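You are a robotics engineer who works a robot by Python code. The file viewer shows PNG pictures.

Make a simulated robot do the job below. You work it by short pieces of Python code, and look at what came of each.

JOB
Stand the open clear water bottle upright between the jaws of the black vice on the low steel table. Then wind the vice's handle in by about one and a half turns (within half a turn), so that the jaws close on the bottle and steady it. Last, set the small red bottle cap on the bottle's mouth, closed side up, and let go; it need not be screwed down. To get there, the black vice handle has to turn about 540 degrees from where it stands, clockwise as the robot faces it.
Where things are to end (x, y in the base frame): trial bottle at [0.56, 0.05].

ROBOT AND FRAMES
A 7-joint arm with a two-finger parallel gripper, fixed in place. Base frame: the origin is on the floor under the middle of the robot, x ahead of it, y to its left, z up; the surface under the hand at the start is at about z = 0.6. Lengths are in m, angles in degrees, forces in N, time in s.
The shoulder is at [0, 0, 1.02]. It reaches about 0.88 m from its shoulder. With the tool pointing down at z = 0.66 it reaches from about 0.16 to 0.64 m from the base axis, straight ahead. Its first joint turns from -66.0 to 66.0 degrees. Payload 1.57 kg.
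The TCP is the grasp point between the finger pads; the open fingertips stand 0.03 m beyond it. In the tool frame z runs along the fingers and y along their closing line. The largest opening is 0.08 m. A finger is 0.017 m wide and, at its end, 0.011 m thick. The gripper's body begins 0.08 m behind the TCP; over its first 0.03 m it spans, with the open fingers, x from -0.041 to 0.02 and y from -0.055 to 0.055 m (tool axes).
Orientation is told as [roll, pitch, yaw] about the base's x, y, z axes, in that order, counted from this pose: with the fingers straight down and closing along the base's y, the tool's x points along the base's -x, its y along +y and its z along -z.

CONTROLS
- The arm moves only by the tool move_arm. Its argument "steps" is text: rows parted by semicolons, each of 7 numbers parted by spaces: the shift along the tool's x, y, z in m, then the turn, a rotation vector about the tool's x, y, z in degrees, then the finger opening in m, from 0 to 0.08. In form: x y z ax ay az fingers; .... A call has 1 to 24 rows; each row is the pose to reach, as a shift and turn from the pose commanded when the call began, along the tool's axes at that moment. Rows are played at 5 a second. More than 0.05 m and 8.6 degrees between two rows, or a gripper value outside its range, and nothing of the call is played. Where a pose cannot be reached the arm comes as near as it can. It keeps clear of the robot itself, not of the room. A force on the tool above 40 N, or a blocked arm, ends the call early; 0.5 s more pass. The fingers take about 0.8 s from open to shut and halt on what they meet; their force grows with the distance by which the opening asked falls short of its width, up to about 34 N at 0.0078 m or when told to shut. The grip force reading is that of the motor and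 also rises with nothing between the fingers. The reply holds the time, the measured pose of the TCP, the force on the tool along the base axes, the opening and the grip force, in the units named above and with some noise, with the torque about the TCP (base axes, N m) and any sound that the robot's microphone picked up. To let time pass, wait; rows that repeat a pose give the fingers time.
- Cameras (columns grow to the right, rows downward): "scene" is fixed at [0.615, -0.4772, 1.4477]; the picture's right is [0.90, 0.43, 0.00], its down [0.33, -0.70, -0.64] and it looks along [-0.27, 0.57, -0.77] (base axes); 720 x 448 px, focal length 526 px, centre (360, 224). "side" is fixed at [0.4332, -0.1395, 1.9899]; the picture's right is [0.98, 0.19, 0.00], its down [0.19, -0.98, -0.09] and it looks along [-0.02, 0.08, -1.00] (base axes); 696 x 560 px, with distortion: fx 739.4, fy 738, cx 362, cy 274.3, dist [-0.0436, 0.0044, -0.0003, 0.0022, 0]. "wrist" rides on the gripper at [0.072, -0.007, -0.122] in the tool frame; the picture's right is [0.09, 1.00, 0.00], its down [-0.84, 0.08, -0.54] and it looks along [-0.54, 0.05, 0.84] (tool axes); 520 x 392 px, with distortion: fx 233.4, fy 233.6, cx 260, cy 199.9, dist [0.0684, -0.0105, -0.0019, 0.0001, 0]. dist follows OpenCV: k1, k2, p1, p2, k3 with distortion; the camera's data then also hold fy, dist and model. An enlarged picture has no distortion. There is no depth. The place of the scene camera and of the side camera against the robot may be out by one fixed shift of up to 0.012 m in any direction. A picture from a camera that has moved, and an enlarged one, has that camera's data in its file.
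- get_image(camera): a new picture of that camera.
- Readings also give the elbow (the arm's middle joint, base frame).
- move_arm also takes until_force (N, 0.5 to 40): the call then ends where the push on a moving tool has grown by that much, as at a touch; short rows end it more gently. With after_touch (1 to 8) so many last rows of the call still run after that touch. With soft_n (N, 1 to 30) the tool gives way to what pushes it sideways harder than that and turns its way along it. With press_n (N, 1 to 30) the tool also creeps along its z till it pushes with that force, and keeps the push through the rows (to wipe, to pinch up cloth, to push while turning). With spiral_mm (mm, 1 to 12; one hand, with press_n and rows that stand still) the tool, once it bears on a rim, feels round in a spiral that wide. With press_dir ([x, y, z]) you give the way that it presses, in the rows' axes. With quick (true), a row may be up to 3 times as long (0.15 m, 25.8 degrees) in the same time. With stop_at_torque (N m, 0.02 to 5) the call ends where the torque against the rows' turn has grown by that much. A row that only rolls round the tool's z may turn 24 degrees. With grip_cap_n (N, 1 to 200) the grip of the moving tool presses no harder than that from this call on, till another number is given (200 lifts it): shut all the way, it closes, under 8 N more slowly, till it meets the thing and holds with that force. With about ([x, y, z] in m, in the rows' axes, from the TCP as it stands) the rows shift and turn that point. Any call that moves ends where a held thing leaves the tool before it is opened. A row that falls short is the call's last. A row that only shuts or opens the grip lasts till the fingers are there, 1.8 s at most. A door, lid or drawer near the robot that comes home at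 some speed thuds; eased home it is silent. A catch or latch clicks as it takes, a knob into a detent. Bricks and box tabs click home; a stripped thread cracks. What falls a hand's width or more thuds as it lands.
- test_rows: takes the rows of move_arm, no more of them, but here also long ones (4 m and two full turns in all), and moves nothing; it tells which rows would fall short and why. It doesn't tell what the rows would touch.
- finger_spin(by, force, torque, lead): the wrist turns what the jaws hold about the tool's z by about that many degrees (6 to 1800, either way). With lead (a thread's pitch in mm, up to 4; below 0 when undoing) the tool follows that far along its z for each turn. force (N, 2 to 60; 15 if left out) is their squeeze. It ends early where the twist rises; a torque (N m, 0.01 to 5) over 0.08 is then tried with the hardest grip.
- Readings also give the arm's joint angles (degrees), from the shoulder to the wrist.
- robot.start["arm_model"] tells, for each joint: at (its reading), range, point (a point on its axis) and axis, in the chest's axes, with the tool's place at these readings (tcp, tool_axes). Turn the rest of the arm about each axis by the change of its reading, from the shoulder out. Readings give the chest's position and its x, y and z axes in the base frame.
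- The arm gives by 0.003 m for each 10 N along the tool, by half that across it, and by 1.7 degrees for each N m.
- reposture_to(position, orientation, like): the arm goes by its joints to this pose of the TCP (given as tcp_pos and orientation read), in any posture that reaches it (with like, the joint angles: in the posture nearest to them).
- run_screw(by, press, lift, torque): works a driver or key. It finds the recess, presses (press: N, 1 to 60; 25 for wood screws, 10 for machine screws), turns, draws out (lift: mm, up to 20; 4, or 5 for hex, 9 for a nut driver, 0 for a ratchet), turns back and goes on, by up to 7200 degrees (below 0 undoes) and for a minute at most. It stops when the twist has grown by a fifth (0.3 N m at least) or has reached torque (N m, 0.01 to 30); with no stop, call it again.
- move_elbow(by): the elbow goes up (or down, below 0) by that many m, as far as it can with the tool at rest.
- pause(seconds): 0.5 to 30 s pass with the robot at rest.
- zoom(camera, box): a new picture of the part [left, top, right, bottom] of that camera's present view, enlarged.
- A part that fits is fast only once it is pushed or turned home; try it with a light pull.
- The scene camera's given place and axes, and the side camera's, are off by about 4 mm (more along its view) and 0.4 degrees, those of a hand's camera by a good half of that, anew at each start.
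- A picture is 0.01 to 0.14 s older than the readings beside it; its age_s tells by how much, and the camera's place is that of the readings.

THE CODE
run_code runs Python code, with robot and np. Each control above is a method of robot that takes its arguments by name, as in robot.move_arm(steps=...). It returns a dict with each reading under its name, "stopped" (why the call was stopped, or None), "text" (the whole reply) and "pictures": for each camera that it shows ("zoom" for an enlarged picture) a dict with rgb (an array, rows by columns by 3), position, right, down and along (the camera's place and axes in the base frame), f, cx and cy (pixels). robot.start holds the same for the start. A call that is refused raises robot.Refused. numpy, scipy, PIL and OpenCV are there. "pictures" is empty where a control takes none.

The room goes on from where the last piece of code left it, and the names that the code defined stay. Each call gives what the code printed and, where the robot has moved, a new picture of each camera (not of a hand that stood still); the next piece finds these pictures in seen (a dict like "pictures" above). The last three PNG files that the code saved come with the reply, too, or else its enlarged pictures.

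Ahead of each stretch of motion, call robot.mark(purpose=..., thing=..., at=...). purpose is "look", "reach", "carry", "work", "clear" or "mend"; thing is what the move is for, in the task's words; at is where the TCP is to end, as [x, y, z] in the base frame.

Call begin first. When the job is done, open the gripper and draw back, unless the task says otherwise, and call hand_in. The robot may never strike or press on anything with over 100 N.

Request:
begin()

```text
The code runs in /workdir/runs/start0.
clock: 0.0
tcp_pos: [0.4801, 0.0481, 1.0151]
orientation: [-0.1, 0.0, 0.0]
contact_force: [-0.1, 1.0, 0.4]
moment: [-0.01, -0.02, -0.02]
opening: 0.0799
grasp_force: 0.0
joint angles: [-5.6, 24.5, 10.0, 78.7, 0.0, 66.8, 5.6]
elbow: [0.2023, 0.0211, 1.3248]
chest position: [-0.0001, 0.0009, 1.0196]
chest axes: [[1.0, 0.0, 0.0], [0.0, 1.0, 0.0], [0.0, 0.0, 1.0]]
at 0 s; pictures: scene, wrist, side
```

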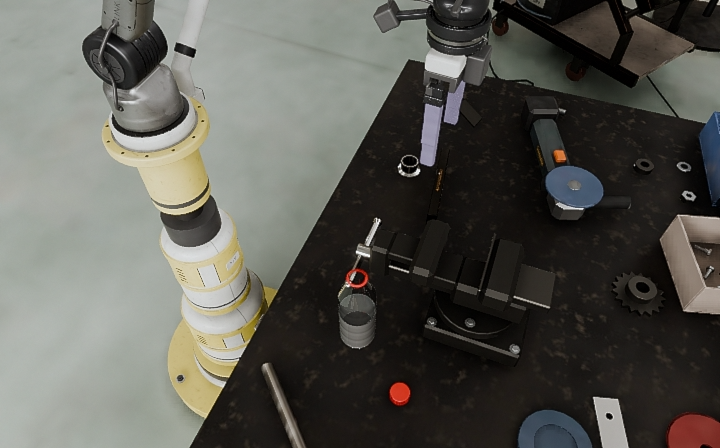

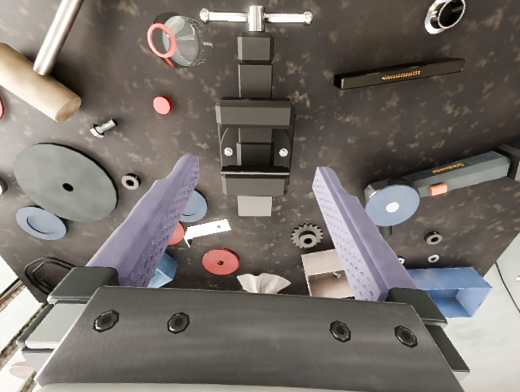

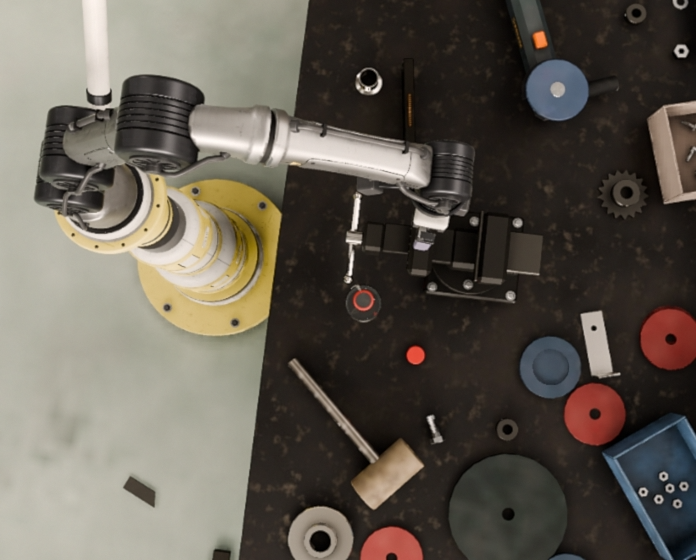

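```python
import pprint
s=robot.start
for k,v in s.items():
    if k!='pictures': print(k, v)
for k,p in s['pictures'].items():
    print(k,{a:b for a,b in p.items() if a!='rgb'})
z1=robot.zoom(camera='scene',box=[320,200,440,360])
z2=robot.zoom(camera='scene',box=[340,190,570,380])
z3=robot.zoom(camera='side',box=[325,175,555,375])
for z in (z1,z2,z3):
    p=z['pictures']['zoom']; print({a:b for a,b in p.items() if a!='rgb'},p['rgb'].shape)
```

```text
stopped None
text clock: 0.0
tcp_pos: [0.4801, 0.0481, 1.0151]
orientation: [-0.1, 0.0, 0.0]
contact_force: [-0.1, 1.0, 0.4]
moment: [-0.01, -0.02, -0.02]
opening: 0.0799
grasp_force: 0.0
joint angles: [-5.6, 24.5, 10.0, 78.7, 0.0, 66.8, 5.6]
elbow: [0.2023, 0.0211, 1.3248]
chest position: [-0.0001, 0.0009, 1.0196]
chest axes: [[1.0, 0.0, 0.0], [0.0, 1.0, 0.0], [0.0, 0.0, 1.0]]
clock 0.0
tcp_pos [0.4801, 0.0481, 1.0151]
orientation [-0.1, 0.0, 0.0]
contact_force [-0.1, 1.0, 0.4]
moment [-0.01, -0.02, -0.02]
opening 0.0799
grasp_force 0.0
joint angles [-5.6, 24.5, 10.0, 78.7, 0.0, 66.8, 5.6]
elbow [0.2023, 0.0211, 1.3248]
chest position [-0.0001, 0.0009, 1.0196]
chest axes [[1.0, 0.0, 0.0], [0.0, 1.0, 0.0], [0.0, 0.0, 1.0]]
arm_model {'at': [-5.63, 24.51, 9.96, 78.69, 0.0, 66.84, 5.63], 'range': [[-64.0, 64.0], [-84.0, 118.0], [-26.0, 95.0], [2.0, 147.0], [-164.0, 164.0], [-115.0, 115.0], [-172.0, 172.0]], 'point': [[0.0, 0.0, -0.118], [0.0, 0.0, 0.0], [0.0763, 0.0075, 0.1681], [0.2039, 0.0201, 0.3043], [0.3002, 0.0296, 0.2941], [0.4808, 0.0474, 0.2164], [0.4808, 0.0474, 0.1504]], 'axis': [[0.0, 0.0, -1.0], [-0.098, 0.9952, 0.0], [-0.098, 0.9952, 0.0], [-0.098, 0.9952, 0.0], [0.915, 0.0901, -0.3933], [-0.0981, 0.9952, -0.0001], [0.0, -0.0001, -1.0]], 'slides': [False, False, False, False, False, False, False], 'tcp': [0.4808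, 0.0474, -0.0046], 'tool_axes': [[-1.0, 0.0, 0.0], [0.0, 1.0, -0.0001], [0.0, -0.0001, -1.0]]}
scene {'position': array([ 0.615 , -0.4772,  1.4477]), 'right': array([0.9027, 0.4303, 0.    ]), 'down': array([ 0.3322, -0.697 , -0.6355]), 'along': array([-0.2734,  0.5736, -0.7721]), 'f': 525.9, 'cx': 360.0, 'cy': 224.0, 'age_s': 0.121}
wrist {'position': array([0.4091, 0.0408, 1.137 ]), 'right': array([-9.120e-02,  9.959e-01, -2.000e-04]), 'down': array([0.8368, 0.0766, 0.5422]), 'along': array([ 0.5399,  0.0494, -0.8403]), 'f': 233.4, 'cx': 260.0, 'cy': 199.9, 'fy': 233.6, 'dist': array([ 0.0684, -0.0105, -0.0019,  0.0001,  0.    ]), 'model': 'radial', 'age_s': 0.118}
side {'position': array([ 0.4332, -0.1395,  1.9899]), 'right': array([0.9817, 0.1903, 0.    ]), 'down': array([ 0.1896, -0.9781, -0.0859]), 'along': array([-0.0163,  0.0843, -0.9963]), 'f': 739.4, 'cx': 362.0, 'cy': 274.3, 'fy': 738.0, 'dist': array([-0.0436,  0.0044, -0.0003,  0.0022,  0.    ]), 'model': 'radial', 'age_s': 0.127}
{'position': array([ 0.615 , -0.4772,  1.4477]), 'right': array([0.9027, 0.4303, 0.    ]), 'down': array([ 0.3322, -0.697 , -0.6355]), 'along': array([-0.2734,  0.5736, -0.7721]), 'f': 1472.4, 'cx': 304.0, 'cy': 67.2, 'age_s': 0.121} (448, 720, 3)
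{'position': array([ 0.615 , -0.4772,  1.4477]), 'right': array([0.9027, 0.4303, 0.    ]), 'down': array([ 0.3322, -0.697 , -0.6355]), 'along': array([-0.2734,  0.5736, -0.7721]), 'f': 1240.0, 'cx': 136.0, 'cy': 80.2, 'age_s': 0.121} (448, 720, 3)
{'position': array([ 0.4332, -0.1395,  1.9899]), 'right': array([0.9817, 0.1903, 0.    ]), 'down': array([ 0.1896, -0.9781, -0.0859]), 'along': array([-0.0163,  0.0843, -0.9963]), 'f': 2068.4, 'cx': 129.3, 'cy': 278.9, 'age_s': 0.127} (562, 696, 3)
at 0 s; pictures: 002_zoom.png, 003_zoom.png, 004_zoom.png
```

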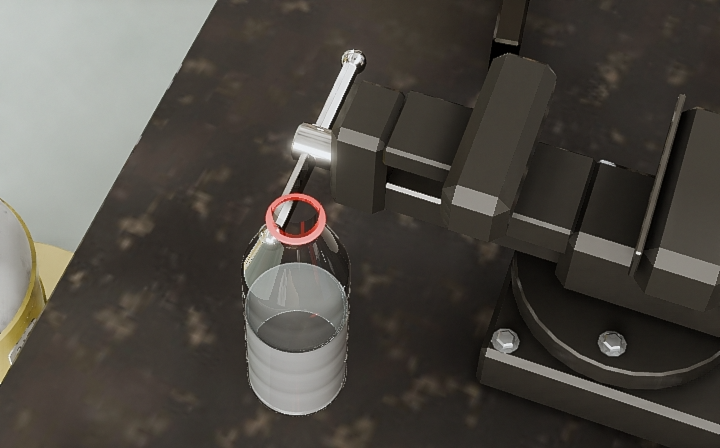

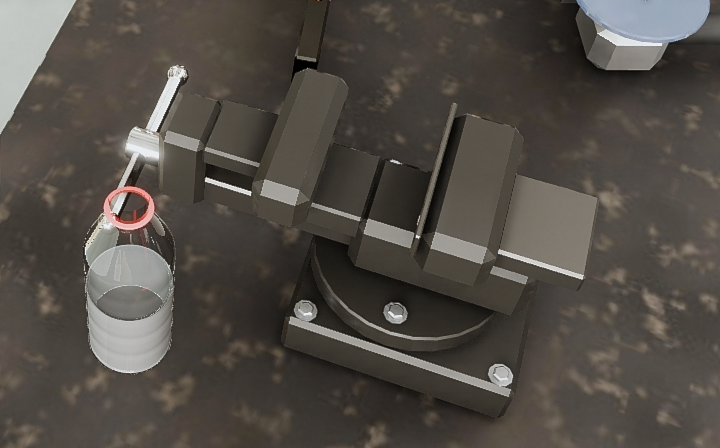

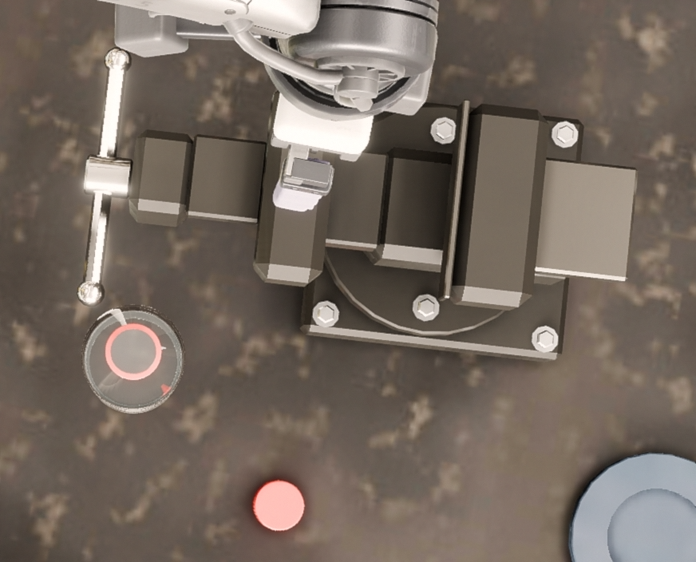

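```python
from PIL import Image
Z={}
def zoom(name,cam,box,scale=1):
    p=robot.zoom(camera=cam,box=box)['pictures']['zoom']; Z[name]=p
    im=Image.fromarray(p['rgb'])
    im.save(name+'.png')
    print(name,p['f'],p['cx'],p['cy'],p['rgb'].shape)
    return p
Z['s1']=z1['pictures']['zoom'];Z['s2']=z2['pictures']['zoom'];Z['t1']=z3['pictures']['zoom']
zoom('w1','wrist',[135,0,265,98])
zoom('w2','wrist',[190,0,320,98])
zoom('w3','wrist',[175,85,335,225])
```

```text
w1 960.7 499.4 790.9 (392, 520, 3)
w2 951.2 279.8 783.1 (392, 520, 3)
w3 663.5 273.8 320.3 (392, 520, 3)
at 0 s; pictures: w1.png, w2.png, w3.png
```

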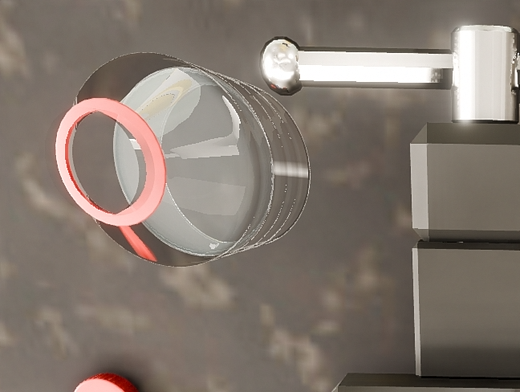

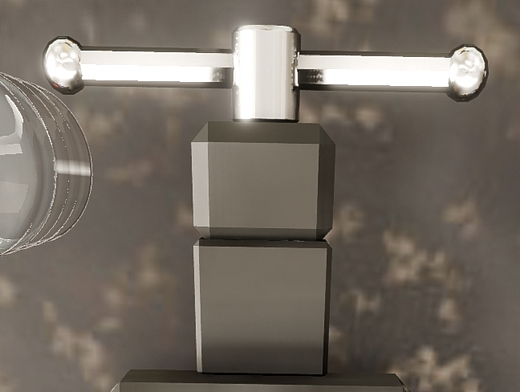

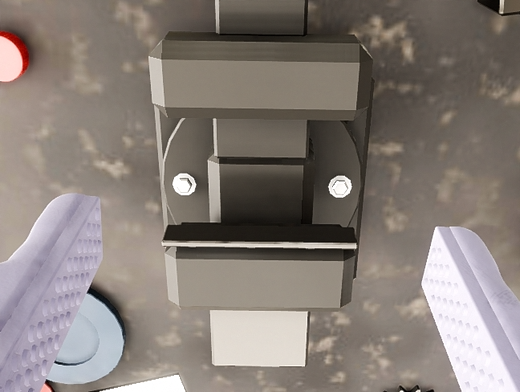

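```python
zoom('s3','scene',[325,210,445,285])
zoom('s4','scene',[400,210,540,320])
zoom('s5','scene',[320,262,400,354])
```

```text
s3 3141.2 210.7 83.6 (448, 720, 3)
s4 2141.7 -88.0 57.0 (448, 720, 3)
s5 2560.8 360.0 -185.0 (448, 720, 3)
at 0 s; pictures: s3.png, s4.png, s5.png
```

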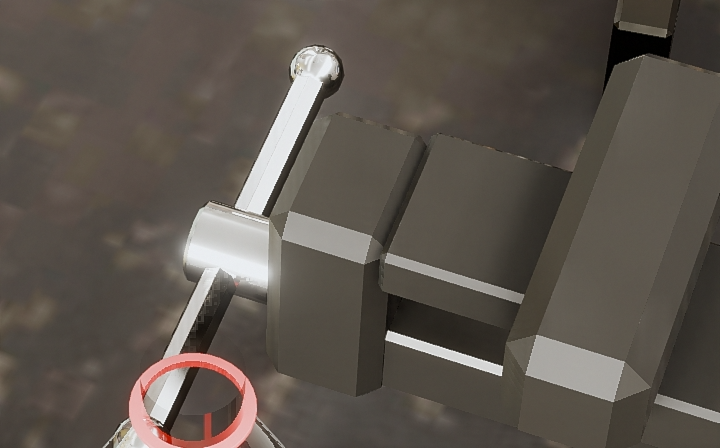

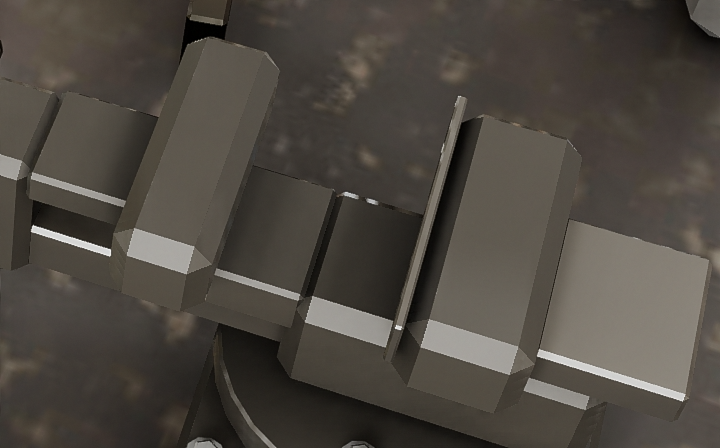

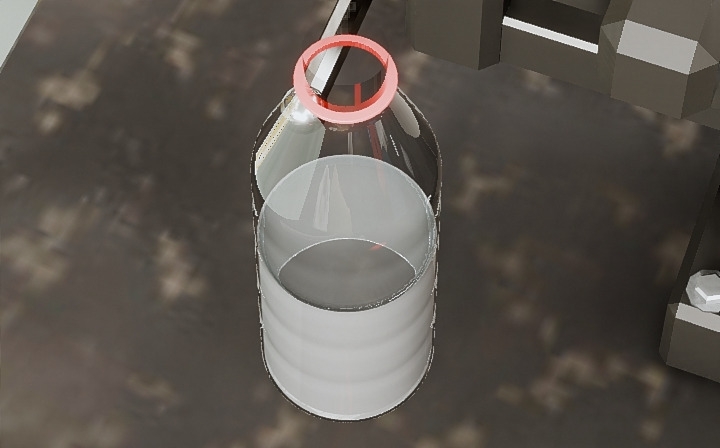

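```python
zoom('s6','scene',[340,356,460,431])
zoom('t2','side',[320,275,440,371])
zoom('t3','side',[310,185,440,290])
```

```text
s6 3141.2 121.1 -788.5 (448, 720, 3)
t2 4285.6 243.9 -2.3 (562, 696, 3)
t3 3948.2 278.8 478.0 (562, 696, 3)
at 0 s; pictures: s6.png, t2.png, t3.png
```

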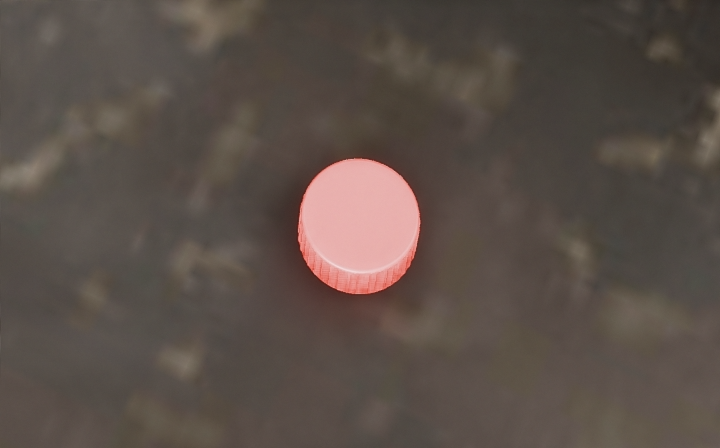

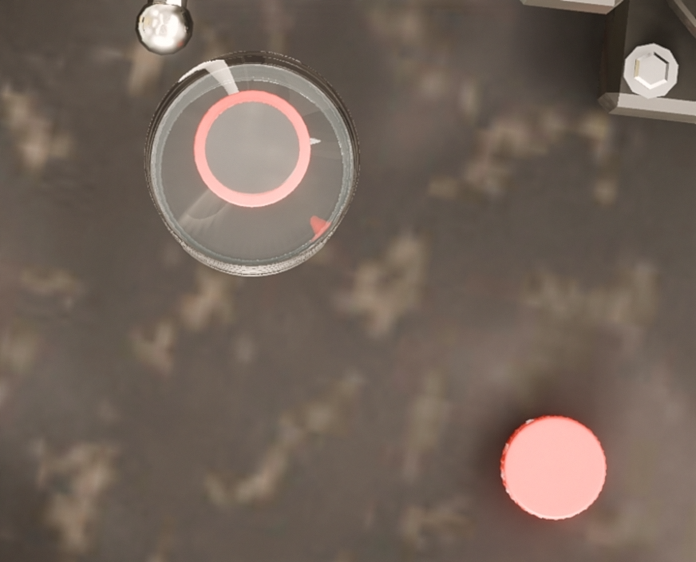

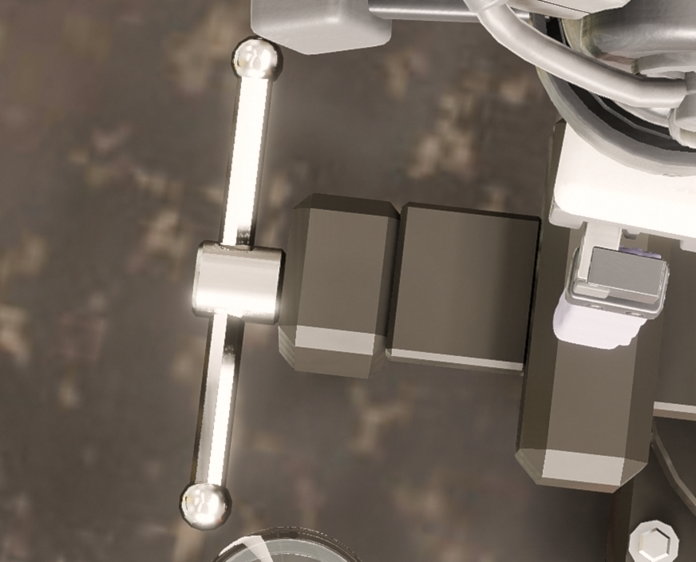

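```python
import cv2
def ray(p,u,v):
    if 'dist' in p and p.get('dist') is not None:
        K=np.array([[p['f'],0,p['cx']],[0,p.get('fy',p['f']),p['cy']],[0,0,1]])
        x,y=cv2.undistortPoints(np.array([[[u,v]]],float),K,np.array(p['dist'],float))[0,0]
    else:
        x=(u-p['cx'])/p['f']; y=(v-p['cy'])/p.get('fy',p['f'])
    d=x*np.array(p['right'])+y*np.array(p['down'])+np.array(p['along'])
    return np.array(p['position'],float),d/np.linalg.norm(d)
def proj(p,X):
    X=np.atleast_2d(np.array(X,float))-np.array(p['position'])
    c=np.stack([X@p['right'],X@p['down'],X@p['along']],1)
    if 'dist' in p and p.get('dist') is not None:
        K=np.array([[p['f'],0,p['cx']],[0,p.get('fy',p['f']),p['cy']],[0,0,1]])
        return cv2.projectPoints(c,np.zeros(3),np.zeros(3),K,np.array(p['dist'],float))[0][:,0]
    return np.stack([p['cx']+p['f']*c[:,0]/c[:,2],p['cy']+p.get('fy',p['f'])*c[:,1]/c[:,2]],1)
def tri(obs,show=True,name=''):
    A=np.zeros((3,3));b=np.zeros(3);rs=[]
    for n,u,v in obs:
        o,d=ray(Z[n] if isinstance(n,str) else n,u,v);M=np.eye(3)-np.outer(d,d);A+=M;b+=M@o;rs.append((o,M))
    X=np.linalg.solve(A,b)
    if show: print(name,np.round(X,4),'res mm',[np.round(1000*M@(o-X),1).tolist() for o,M in rs])
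    return X
def onz(n,u,v,z):
    o,d=ray(Z[n] if isinstance(n,str) else n,u,v); return o+d*(z-o[2])/d[2]
F={
'mouth':[('s5',346,77),('t2',252.5,148),('w1',109,162)],
'ballL':[('s3',316,70),('t3',257,61),('w2',467,72)],
'ballR':[('s5',307,112),('t3',205,505),('w2',63.5,65.5)],
'cap':[('s6',360,215.5),('t2',554,468)],
'boltA':[('s2',395.5,311),('t1',426,307),('w3',184,184)],
'boltB':[('t1',443,130),('w3',340.5,186)],
'anvR':[('s2',583,276),('t1',627,277),('w3',214,366)],
'anvL':[('s2',597,198),('t1',636,169),('w3',307,367)],
'plateR':[('s4',399,326),('t1',448,288),('w3',162,244)],
'plateL':[('s4',462,97),('t1',466,101),('w3',357,246)],
}
for k,o in F.items(): tri(o,name=k)
for k,o in F.items():
    if len(o)==3:
        print(k, [np.round(tri([o[i],o[j]],False),4).tolist() for i,j in((0,1),(0,2),(1,2))])
```

```text
mouth [ 0.4208 -0.0792  0.7818] res mm [[-0.2, -0.2, -0.1], [3.2, 0.6, 0.0], [-3.0, -0.4, 0.1]]
ballL [0.3744 0.1073 0.6878] res mm [[-1.0, -0.6, -0.1], [3.7, -0.7, -0.3], [-2.7, 1.3, 0.4]]
ballR [ 0.387  -0.0431  0.689 ] res mm [[0.5, 0.0, -0.2], [2.7, 0.3, -0.1], [-3.2, -0.3, 0.2]]
cap [ 0.5338 -0.1529  0.6254] res mm [[-1.9, -0.8, -0.1], [1.9, 0.8, 0.1]]
boltA [ 0.5979 -0.0093  0.6677] res mm [[-2.7, -0.2, -0.0], [3.7, 0.0, 0.5], [-1.0, 0.2, -0.4]]
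boltB [0.5942 0.1092 0.6502] res mm [[-0.0, -0.3, -0.1], [0.0, 0.3, 0.1]]
anvR [0.7038 0.0233 0.7451] res mm [[-4.5, -1.2, -1.4], [3.8, 0.8, 0.9], [0.6, 0.4, 0.5]]
anvL [0.6989 0.0904 0.7433] res mm [[-4.4, -1.5, -1.7], [3.3, -0.1, 0.7], [1.1, 1.6, 1.0]]
plateR [ 0.5967 -0.0092  0.7682] res mm [[-2.8, -1.6, -1.0], [2.9, 3.6, 0.8], [-0.1, -2.0, 0.2]]
plateL [0.5875 0.1075 0.7664] res mm [[-3.3, -1.0, -0.7], [3.0, -0.4, 0.3], [0.2, 1.4, 0.4]]
mouth [[0.4224, -0.0794, 0.783], [0.4191, -0.0795, 0.7811], [0.4208, -0.0789, 0.7833]]
ballL [[0.3764, 0.105, 0.6911], [0.3718, 0.1094, 0.684], [0.3787, 0.0974, 0.7478]]
ballR [[0.3888, -0.0434, 0.6903], [0.3855, -0.043, 0.688], [0.3869, -0.0429, 0.693]]
boltA [[0.5982, -0.0105, 0.6714], [0.5958, -0.0093, 0.6683], [0.6023, -0.0092, 0.656]]
anvR [[0.7036, 0.0235, 0.7437], [0.7009, 0.0223, 0.7467], [0.7086, 0.0241, 0.7405]]
anvL [[0.6985, 0.0898, 0.7423], [0.6965, 0.0898, 0.7446], [0.7032, 0.0918, 0.7397]]
plateR [[0.5971, -0.0059, 0.762], [0.5949, -0.0115, 0.7695], [0.5976, -0.0084, 0.7704]]
plateL [[0.5873, 0.106, 0.7679], [0.5857, 0.1075, 0.7669], [0.5917, 0.1096, 0.7584]]
at 0 s; pictures: none, as the robot has not moved
```

```python
zoom('w4','wrist',[130,5,217,71])
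zoom('s7','scene',[390,70,500,175])
zoom('w5','wrist',[120,72,207,138])
```

```text
w4 1442.8 774.5 1154.2 (392, 520, 3)
s7 2243.7 -2.7 657.1 (448, 720, 3)
w5 1413.5 829.4 754.9 (392, 520, 3)
at 0 s; pictures: w4.png, s7.png, w5.png
```

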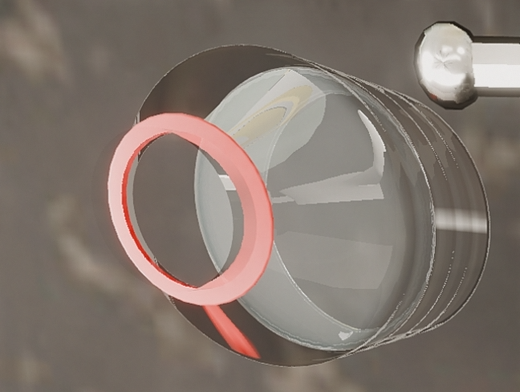

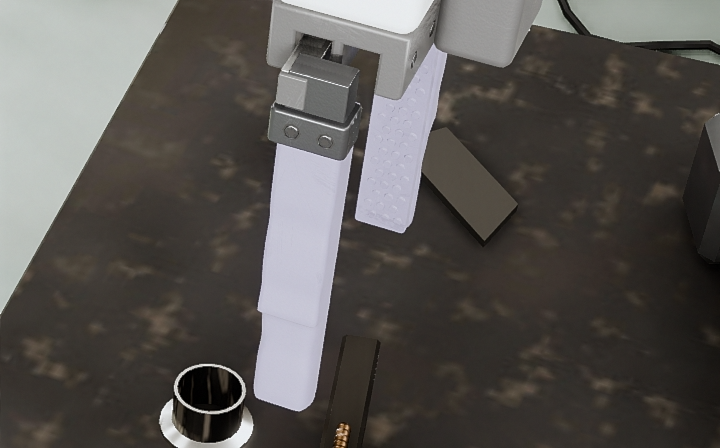

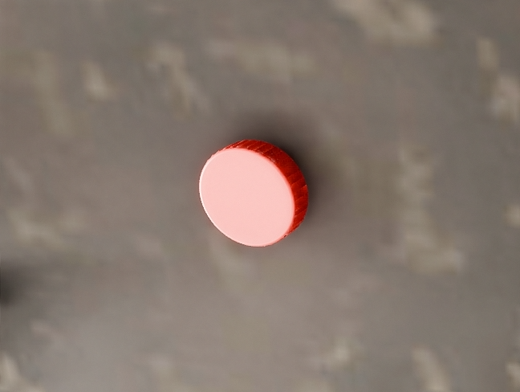

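```python
from scipy.spatial.transform import Rotation as Rot
T=np.array(s['tcp_pos'])
for sy in(1,-1):
    P=[T+[dx,sy*0.04,-0.03] for dx in(-0.0085,0.0085)]
    print(sy,proj(Z['s7'],P).round(1).tolist(),proj(Z['w3'],P).round(1).tolist())
F['cap'].append(('w5',247,197.5))
tri(F['cap'],name='cap');tri([F['cap'][0],F['cap'][2]],name='cap sw')
R0=np.diag([-1.,1,-1])
def Rof(o): return Rot.from_euler('xyz',o,degrees=True).as_matrix()@R0
cur={'p':np.array([0.4801,0.0481,1.0151]),'R':Rof([0,0,0]),'g':0.08}
def rows(poses,frm=None):
    frm=frm or cur
    out=[]
    for p,R,g in poses:
        d=frm['R'].T@(np.array(p)-frm['p']); rv=Rot.from_matrix(frm['R'].T@R).as_rotvec(degrees=True)
        out.append(' '.join(f'{x:.5f}' for x in d)+' '+' '.join(f'{x:.3f}' for x in rv)+f' {g:.4f}')
    return '; '.join(out)
for pitch in(-30,-45,-60,-75,-90):
    R=Rof([0,pitch,4.8])
    for tipz in(0.628,0.688,0.748):
        p=np.array([0.39,0.033,tipz])-0.03*R[:,2]
        r=robot.test_rows(steps=rows([(p,R,0.04)]))
        print(pitch,tipz,R[:,2].round(2),r['text'])
```

```text
1 [[351.6, 197.3], [402.0, 212.0]] [[441.7, 213.2], [426.9, 273.4]]
-1 [[261.2, 351.5], [314.5, 368.3]] [[115.0, 185.1], [117.6, 248.3]]
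cap [ 0.5327 -0.1517  0.6192] res mm [[-1.5, 0.3, 0.3], [3.4, -0.4, 0.3], [-1.9, 0.2, -0.5]]
cap sw [ 0.531  -0.1514  0.6189] res mm [[0.2, 0.1, 0.0], [-0.2, -0.1, -0.0]]
-30 0.628 [ 0.5   0.04 -0.87] every row is in reach
-30 0.688 [ 0.5   0.04 -0.87] every row is in reach
-30 0.748 [ 0.5   0.04 -0.87] every row is in reach
-45 0.628 [ 0.7   0.06 -0.71] would fall short: row 1 (row 1: joint 3 at its end (1 is at the shoulder); short by 0.135 m and 16.0 degrees; another posture of the arm reaches the last pose)
-45 0.688 [ 0.7   0.06 -0.71] every row is in reach
-45 0.748 [ 0.7   0.06 -0.71] every row is in reach
-60 0.628 [ 0.86  0.07 -0.5 ] every row is in reach
-60 0.688 [ 0.86  0.07 -0.5 ] every row is in reach
-60 0.748 [ 0.86  0.07 -0.5 ] every row is in reach
-75 0.628 [ 0.96  0.08 -0.26] would fall short: row 1 (row 1: joint 3 at its end (1 is at the shoulder); short by 0.208 m and 39.0 degrees; another posture of the arm reaches the last pose)
-75 0.688 [ 0.96  0.08 -0.26] would fall short: row 1 (row 1: joint 3 at its end (1 is at the shoulder); short by 0.169 m and 37.0 degrees; another posture of the arm reaches the last pose)
-75 0.748 [ 0.96  0.08 -0.26] every row is in reach
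-90 0.628 [ 1.    0.08 -0.  ] would fall short: row 1 (row 1: joint 3 at its end (1 is at the shoulder); short by 0.234 m and 52.0 degrees; another posture of the arm reaches the last pose)
-90 0.688 [ 1.    0.08 -0.  ] would fall short: row 1 (row 1: joint 3 at its end (1 is at the shoulder); short by 0.194 m and 50.0 degrees; another posture of the arm reaches the last pose)
-90 0.748 [ 1.    0.08 -0.  ] would fall short: row 1 (row 1: joint 3 at its end (1 is at the shoulder); short by 0.156 m and 48.0 degrees; another posture of the arm reaches the last pose)
at 0 s; pictures: scene, wrist, side
```

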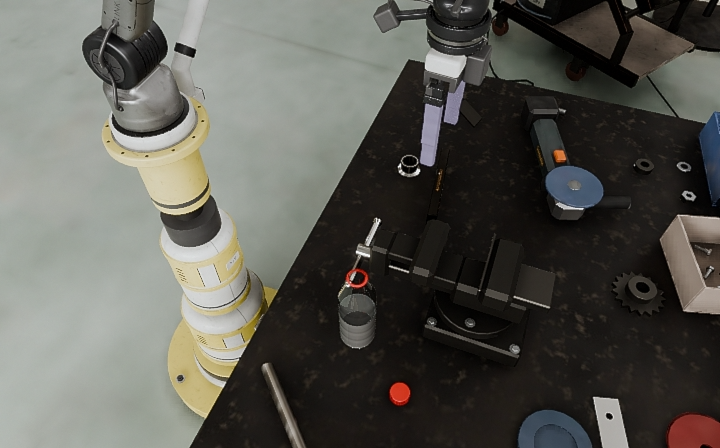

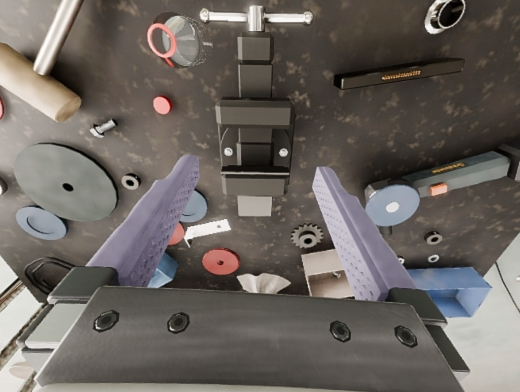

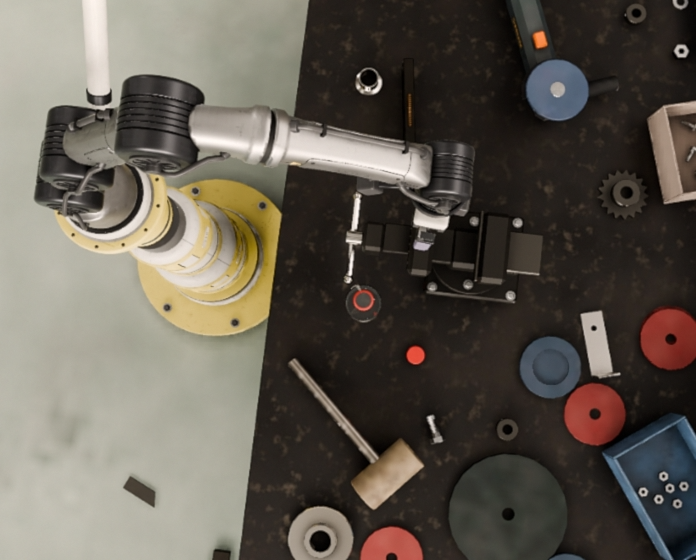

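```python
import os,glob
def mosaic(cam,box,nx,ny,f):
    l,t,r,b=box; ps=[]
    for i in range(nx):
        for j in range(ny):
            bb=[max(0,l+(r-l)*i/nx-3),max(0,t+(b-t)*j/ny-3),min(r,l+(r-l)*(i+1)/nx+3),min(b,t+(b-t)*(j+1)/ny+3)]
            ps.append(robot.zoom(camera=cam,box=[int(x) for x in bb])['pictures']['zoom'])
    x0=min(-p['cx']/p['f'] for p in ps);x1=max((p['rgb'].shape[1]-p['cx'])/p['f'] for p in ps)
    y0=min(-p['cy']/p['f'] for p in ps);y1=max((p['rgb'].shape[0]-p['cy'])/p['f'] for p in ps)
    W=int((x1-x0)*f);H=int((y1-y0)*f);cx=-x0*f;cy=-y0*f
    acc=np.zeros((H,W,3));ww=np.zeros((H,W))
    for p in ps:
        k=f/p['f'];M=np.array([[k,0,cx-k*p['cx']],[0,k,cy-k*p['cy']]])
        h,w=p['rgb'].shape[:2]
        wt=np.minimum.outer(np.minimum(np.arange(h),np.arange(h)[::-1]),np.minimum(np.arange(w),np.arange(w)[::-1])).astype(np.float32)
        a=cv2.warpAffine(p['rgb'].astype(np.float32),M,(W,H));m=cv2.warpAffine(wt,M,(W,H))
        acc+=a*m[...,None];ww+=m
    q={k:np.mean([p[k] for p in ps],0) for k in('position','right','down','along')}
    q.update(f=f,cx=cx,cy=cy,rgb=(acc/np.maximum(ww,1e-6)[...,None]).clip(0,255).astype(np.uint8))
    return q
Z['W0']=mosaic('wrist',[0,0,520,294],4,3,850)
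Z['S0']=mosaic('scene',[240,60,720,448],3,4,1800)
Z['T0']=mosaic('side',[260,0,696,560],3,4,2200)
for k in('W0','S0','T0'):
    Image.fromarray(Z[k]['rgb']).save(k+'.png');print(k,Z[k]['rgb'].shape,Z[k]['position'])
```

```text
W0 (1040, 1827, 3) [0.4091 0.0408 1.137 ]
S0 (1338, 1653, 3) [ 0.615  -0.4772  1.4477]
T0 (1691, 1408, 3) [ 0.4332 -0.1395  1.9899]
at 0 s; pictures: W0.png, S0.png, T0.png
```

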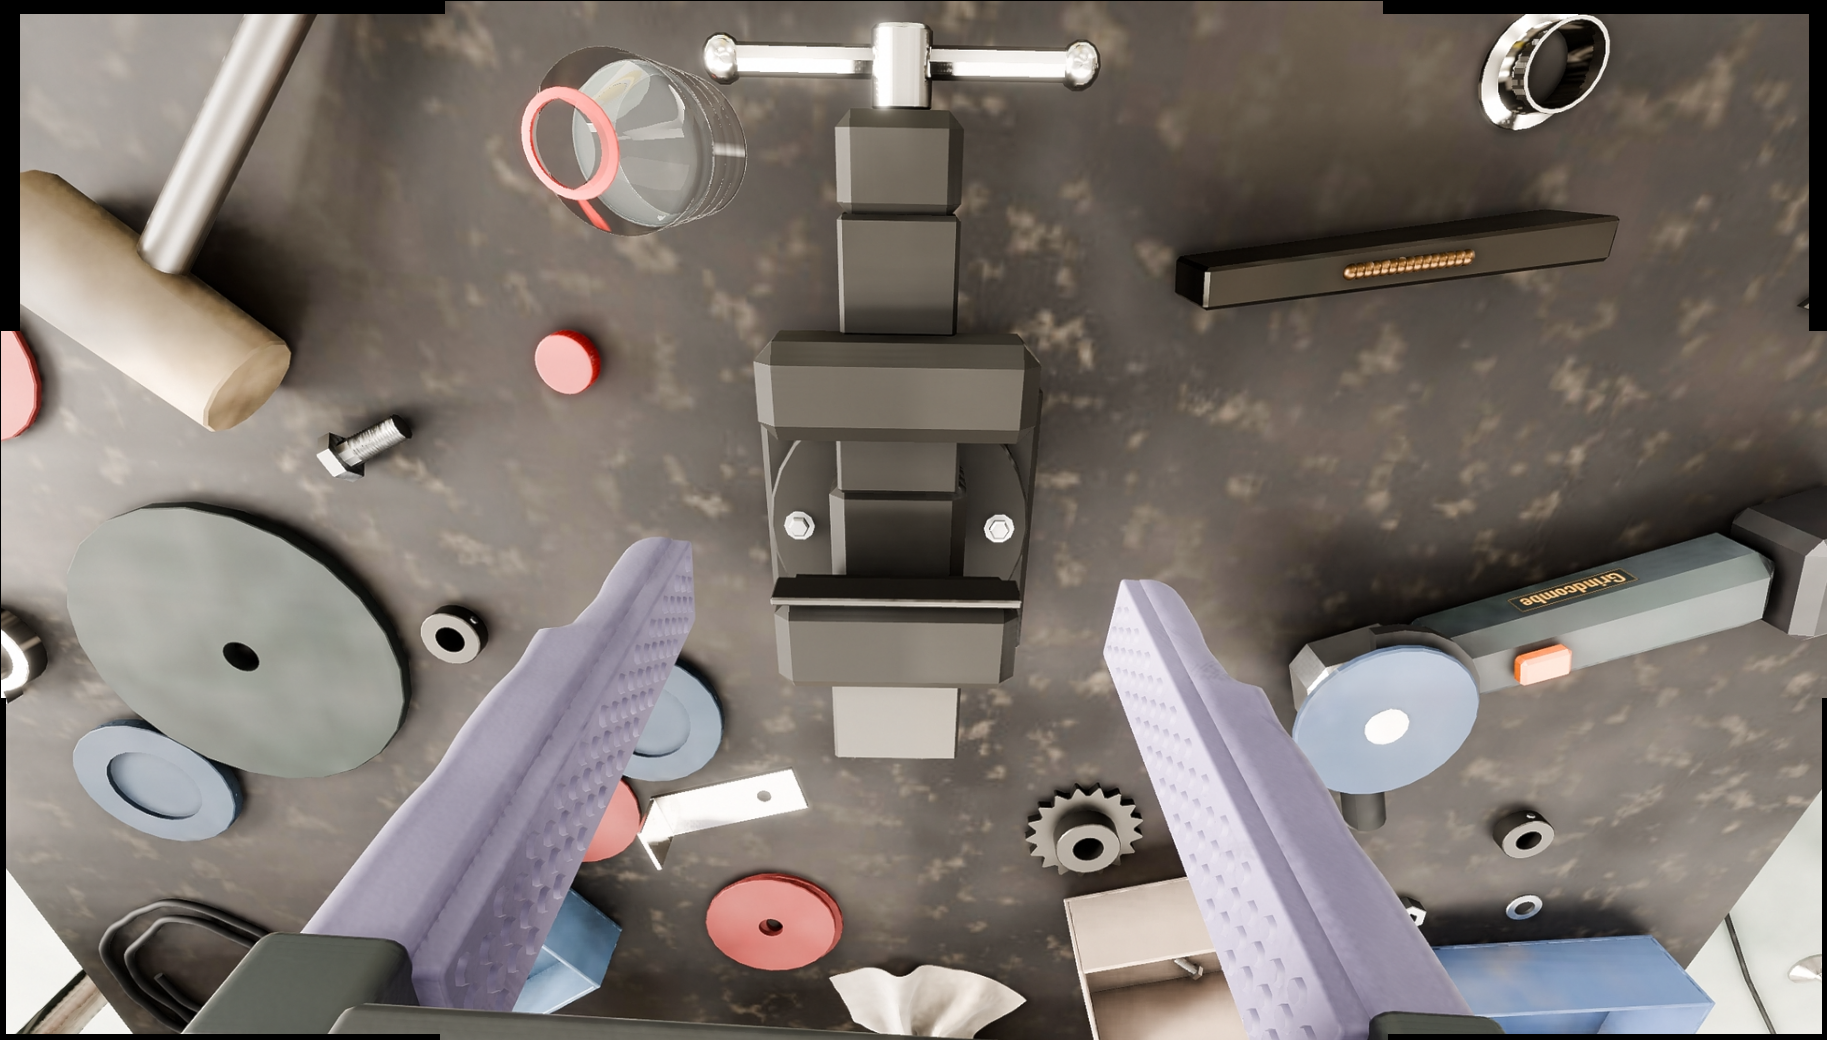

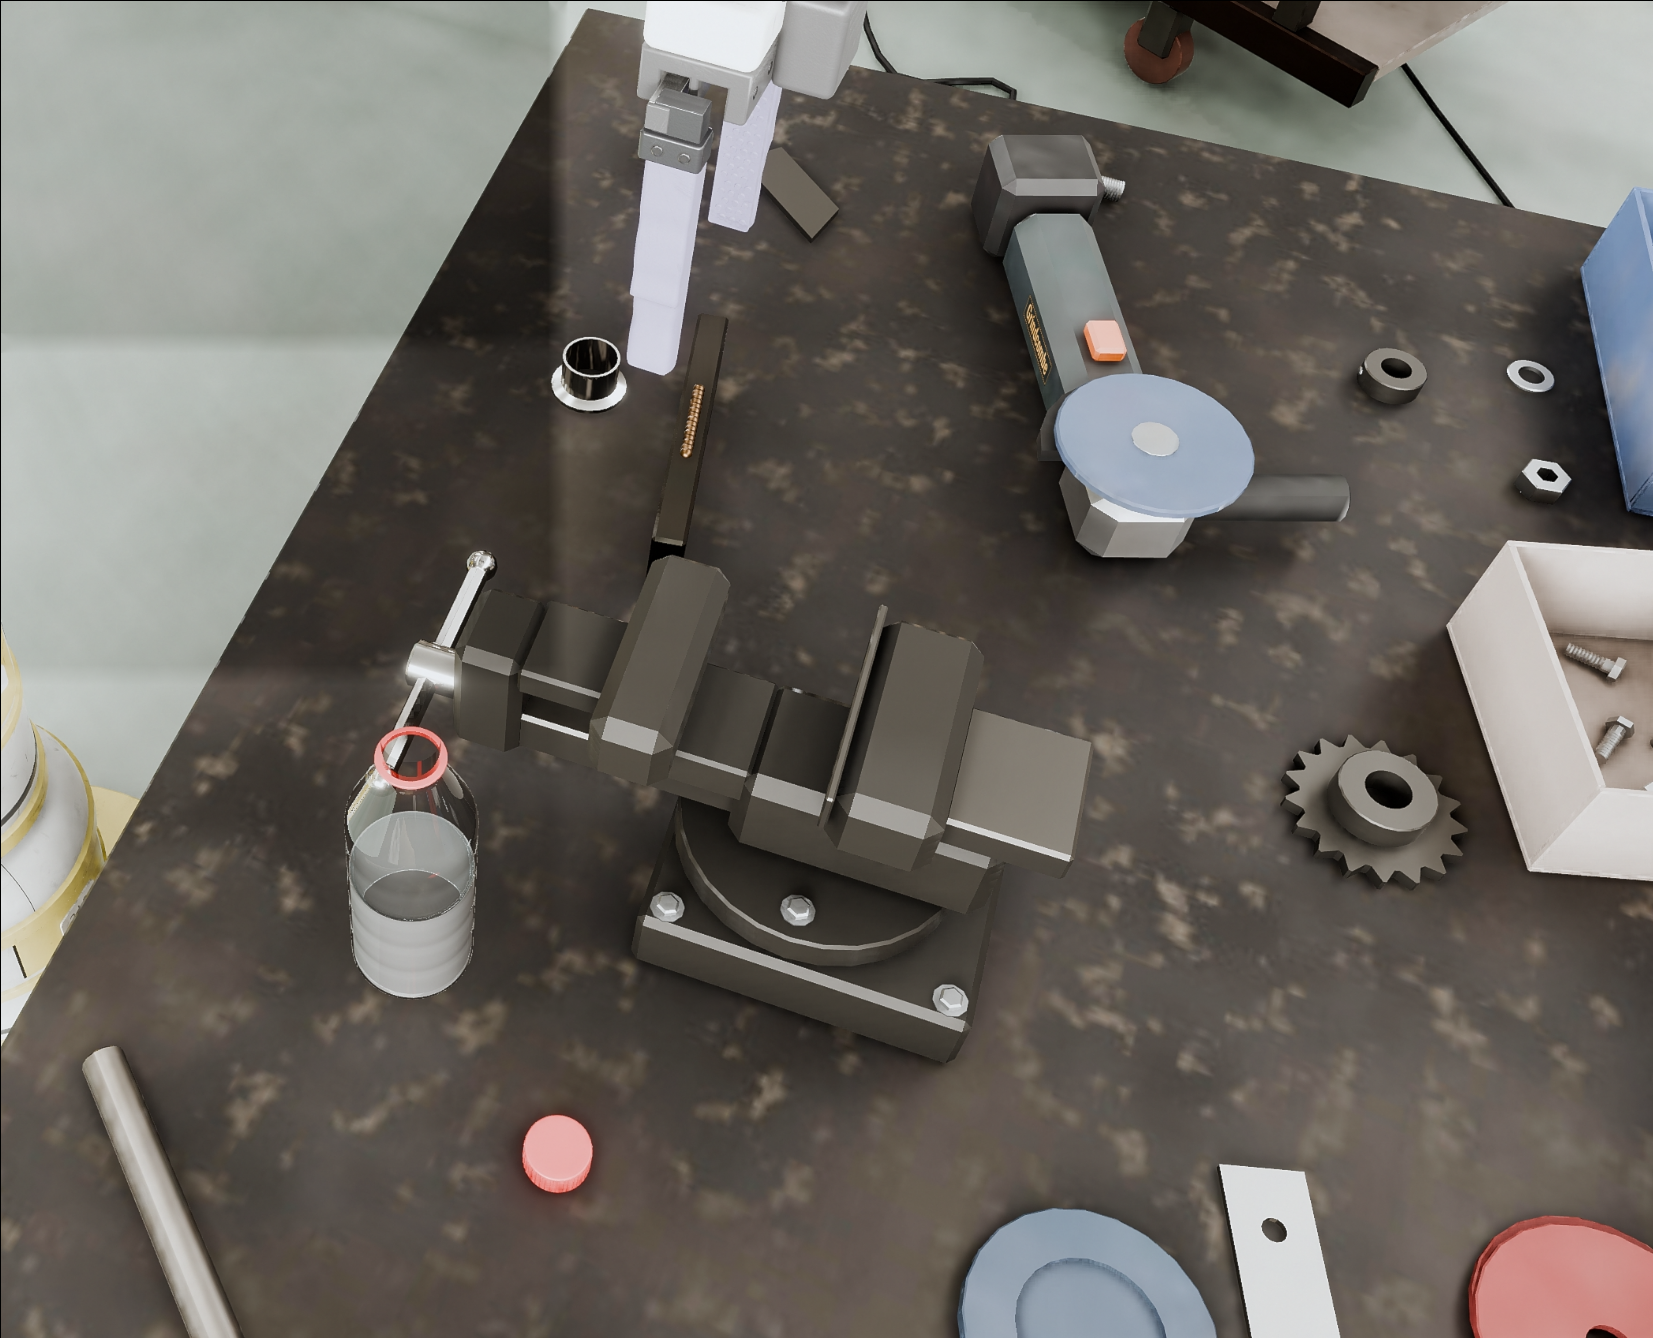

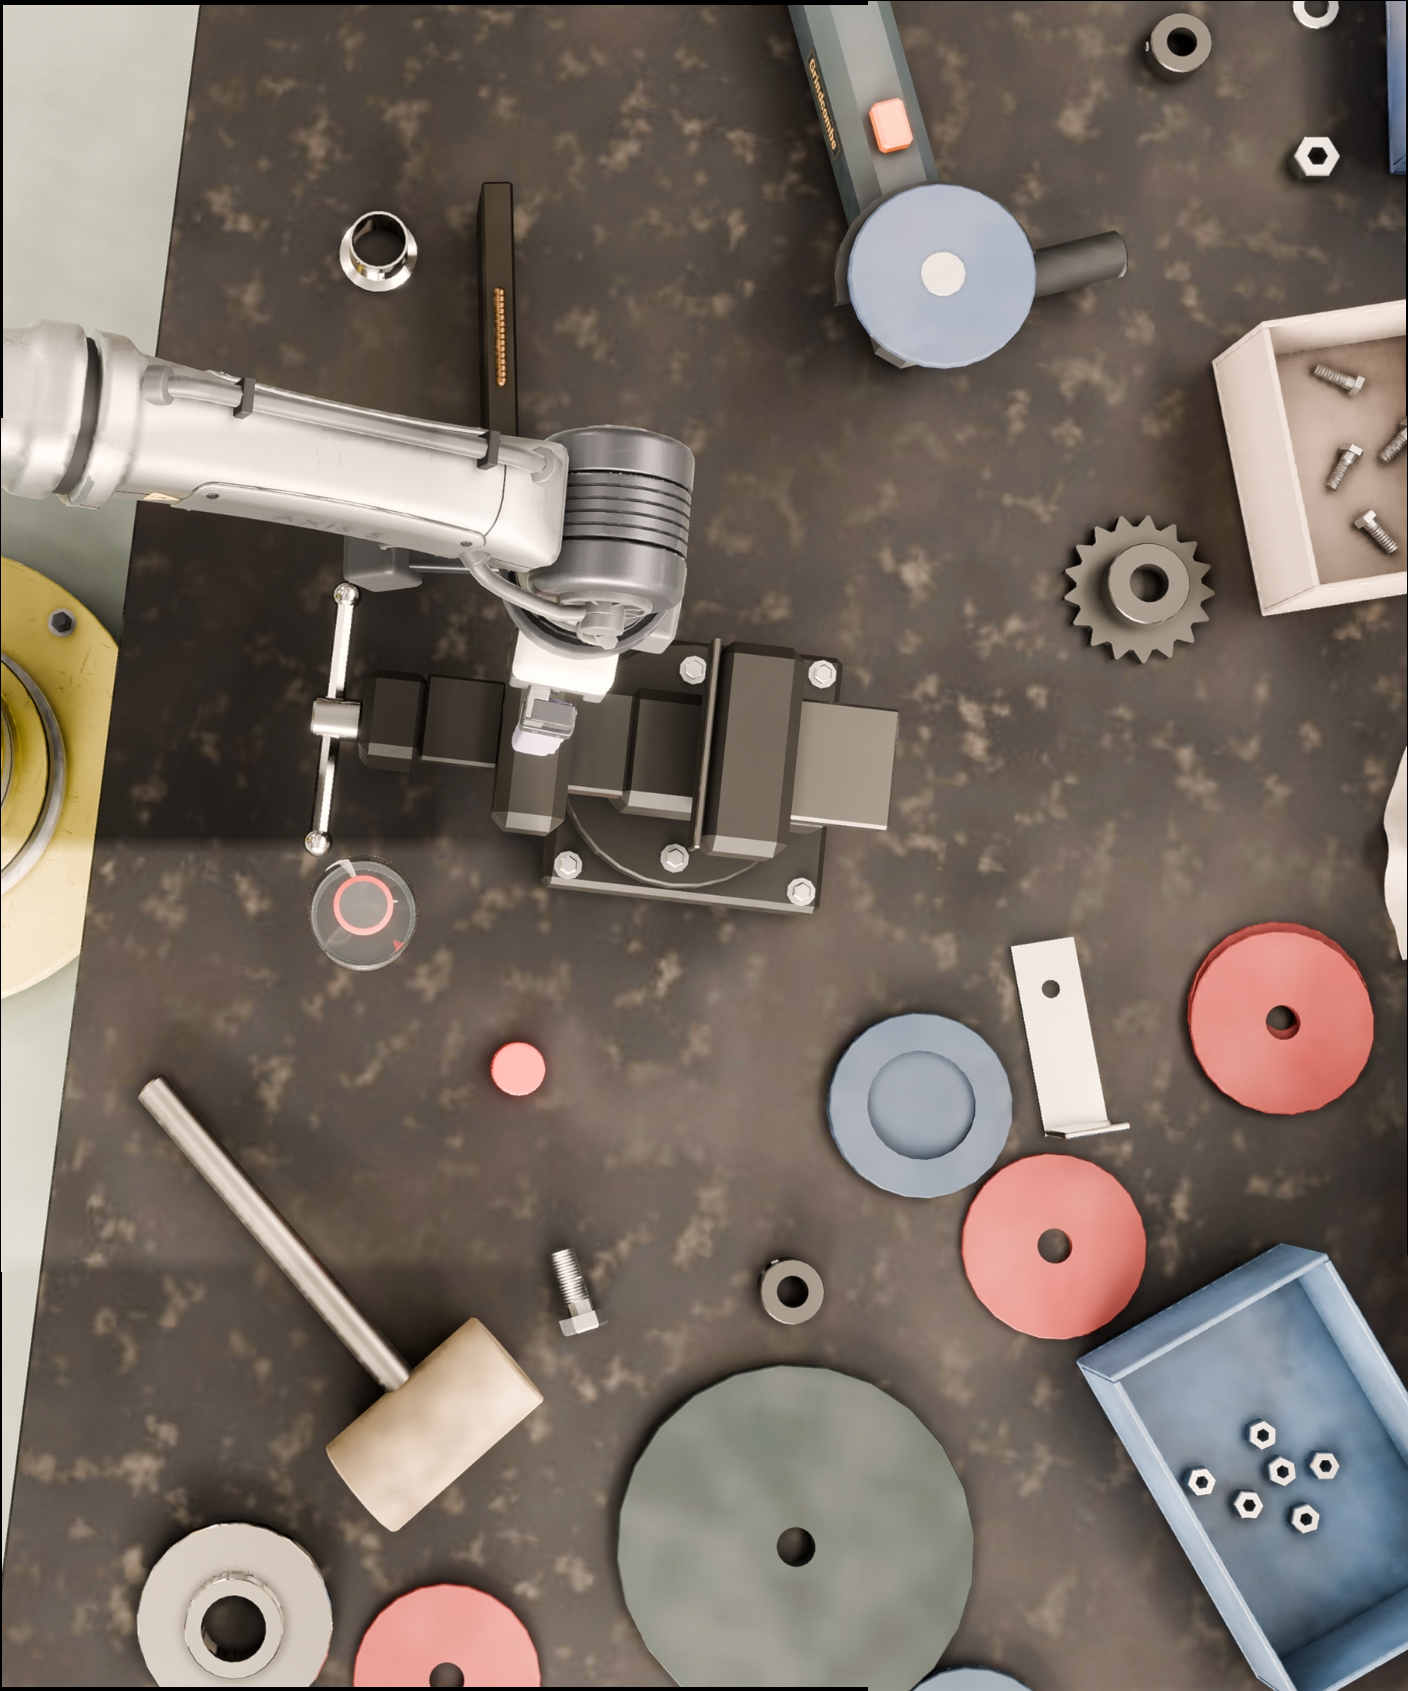

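```python
from scipy.spatial.transform import Slerp
from scipy.special import comb
def ease(n): 
    t=np.arange(1,n+1)/n; return 0.5-0.5*np.cos(np.pi*t)
def bez(ctrl,n,R1=None,g1=None,frm=None):
    frm=frm or cur
    C=np.array([frm['p']]+[list(c) for c in ctrl],float);m=len(C)-1
    t=np.linspace(0,1,400);B=np.stack([comb(m,i)*t**i*(1-t)**(m-i) for i in range(m+1)],1)@C
    L=np.r_[0,np.cumsum(np.linalg.norm(np.diff(B,axis=0),axis=1))]+1e-9*t;L/=L[-1]
    R1=frm['R'] if R1 is None else R1; g1=frm['g'] if g1 is None else g1
    sl=Slerp([0,1],Rot.from_matrix([frm['R'],R1]))
    return [(np.array([np.interp(e,L,B[:,k]) for k in range(3)]),sl(min(e,1)).as_matrix(),g1) for e in ease(n)]
LOG=[]
def go(poses,quiet=False,**kw):
    r=robot.move_arm(steps=rows(poses),**kw);LOG.append(r)
    if r['stopped'] is None: cur.update(p=np.array(poses[-1][0],float),R=poses[-1][1],g=poses[-1][2])
    else: cur.update(p=np.array(r['tcp_pos']),R=Rof(r['orientation']))
    if not quiet: print(r['text'])
    return r
robot.mark(purpose='reach',thing='water bottle',at=[0.42,-0.078,0.725])
r=go(bez([[0.42,-0.078,0.92],[0.42,-0.078,0.85]],10))
Z['W1']=mosaic('wrist',[0,0,520,294],4,3,850)
Image.fromarray(Z['W1']['rgb']).save('W1.png');print(Z['W1']['position'])
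zoom('s8','scene',[300,190,440,360]);
```

```text
clock: 2.4
tcp_pos: [0.4197, -0.0792, 0.8502]
orientation: [-0.1, 0.0, 0.0]
contact_force: [-0.1, -0.4, -0.2]
moment: [0.01, 0.0, -0.01]
opening: 0.0799
grasp_force: 0.0
joint angles: [10.6, 23.6, 25.3, 94.9, 0.0, 36.1, -10.6]
elbow: [0.2306, -0.0419, 1.2884]
joints allow a turn about the tool's z of: [180.0, -160.0]
chest position: [-0.0001, 0.0009, 1.0196]
chest axes: [[1.0, 0.0, 0.0], [0.0, 1.0, 0.0], [0.0, 0.0, 1.0]]
[ 0.3461 -0.0863  0.9736]
s8 1385.8 333.6 89.6 (448, 720, 3)
at 2 s; pictures: scene, wrist, side, W1.png, s8.png
```

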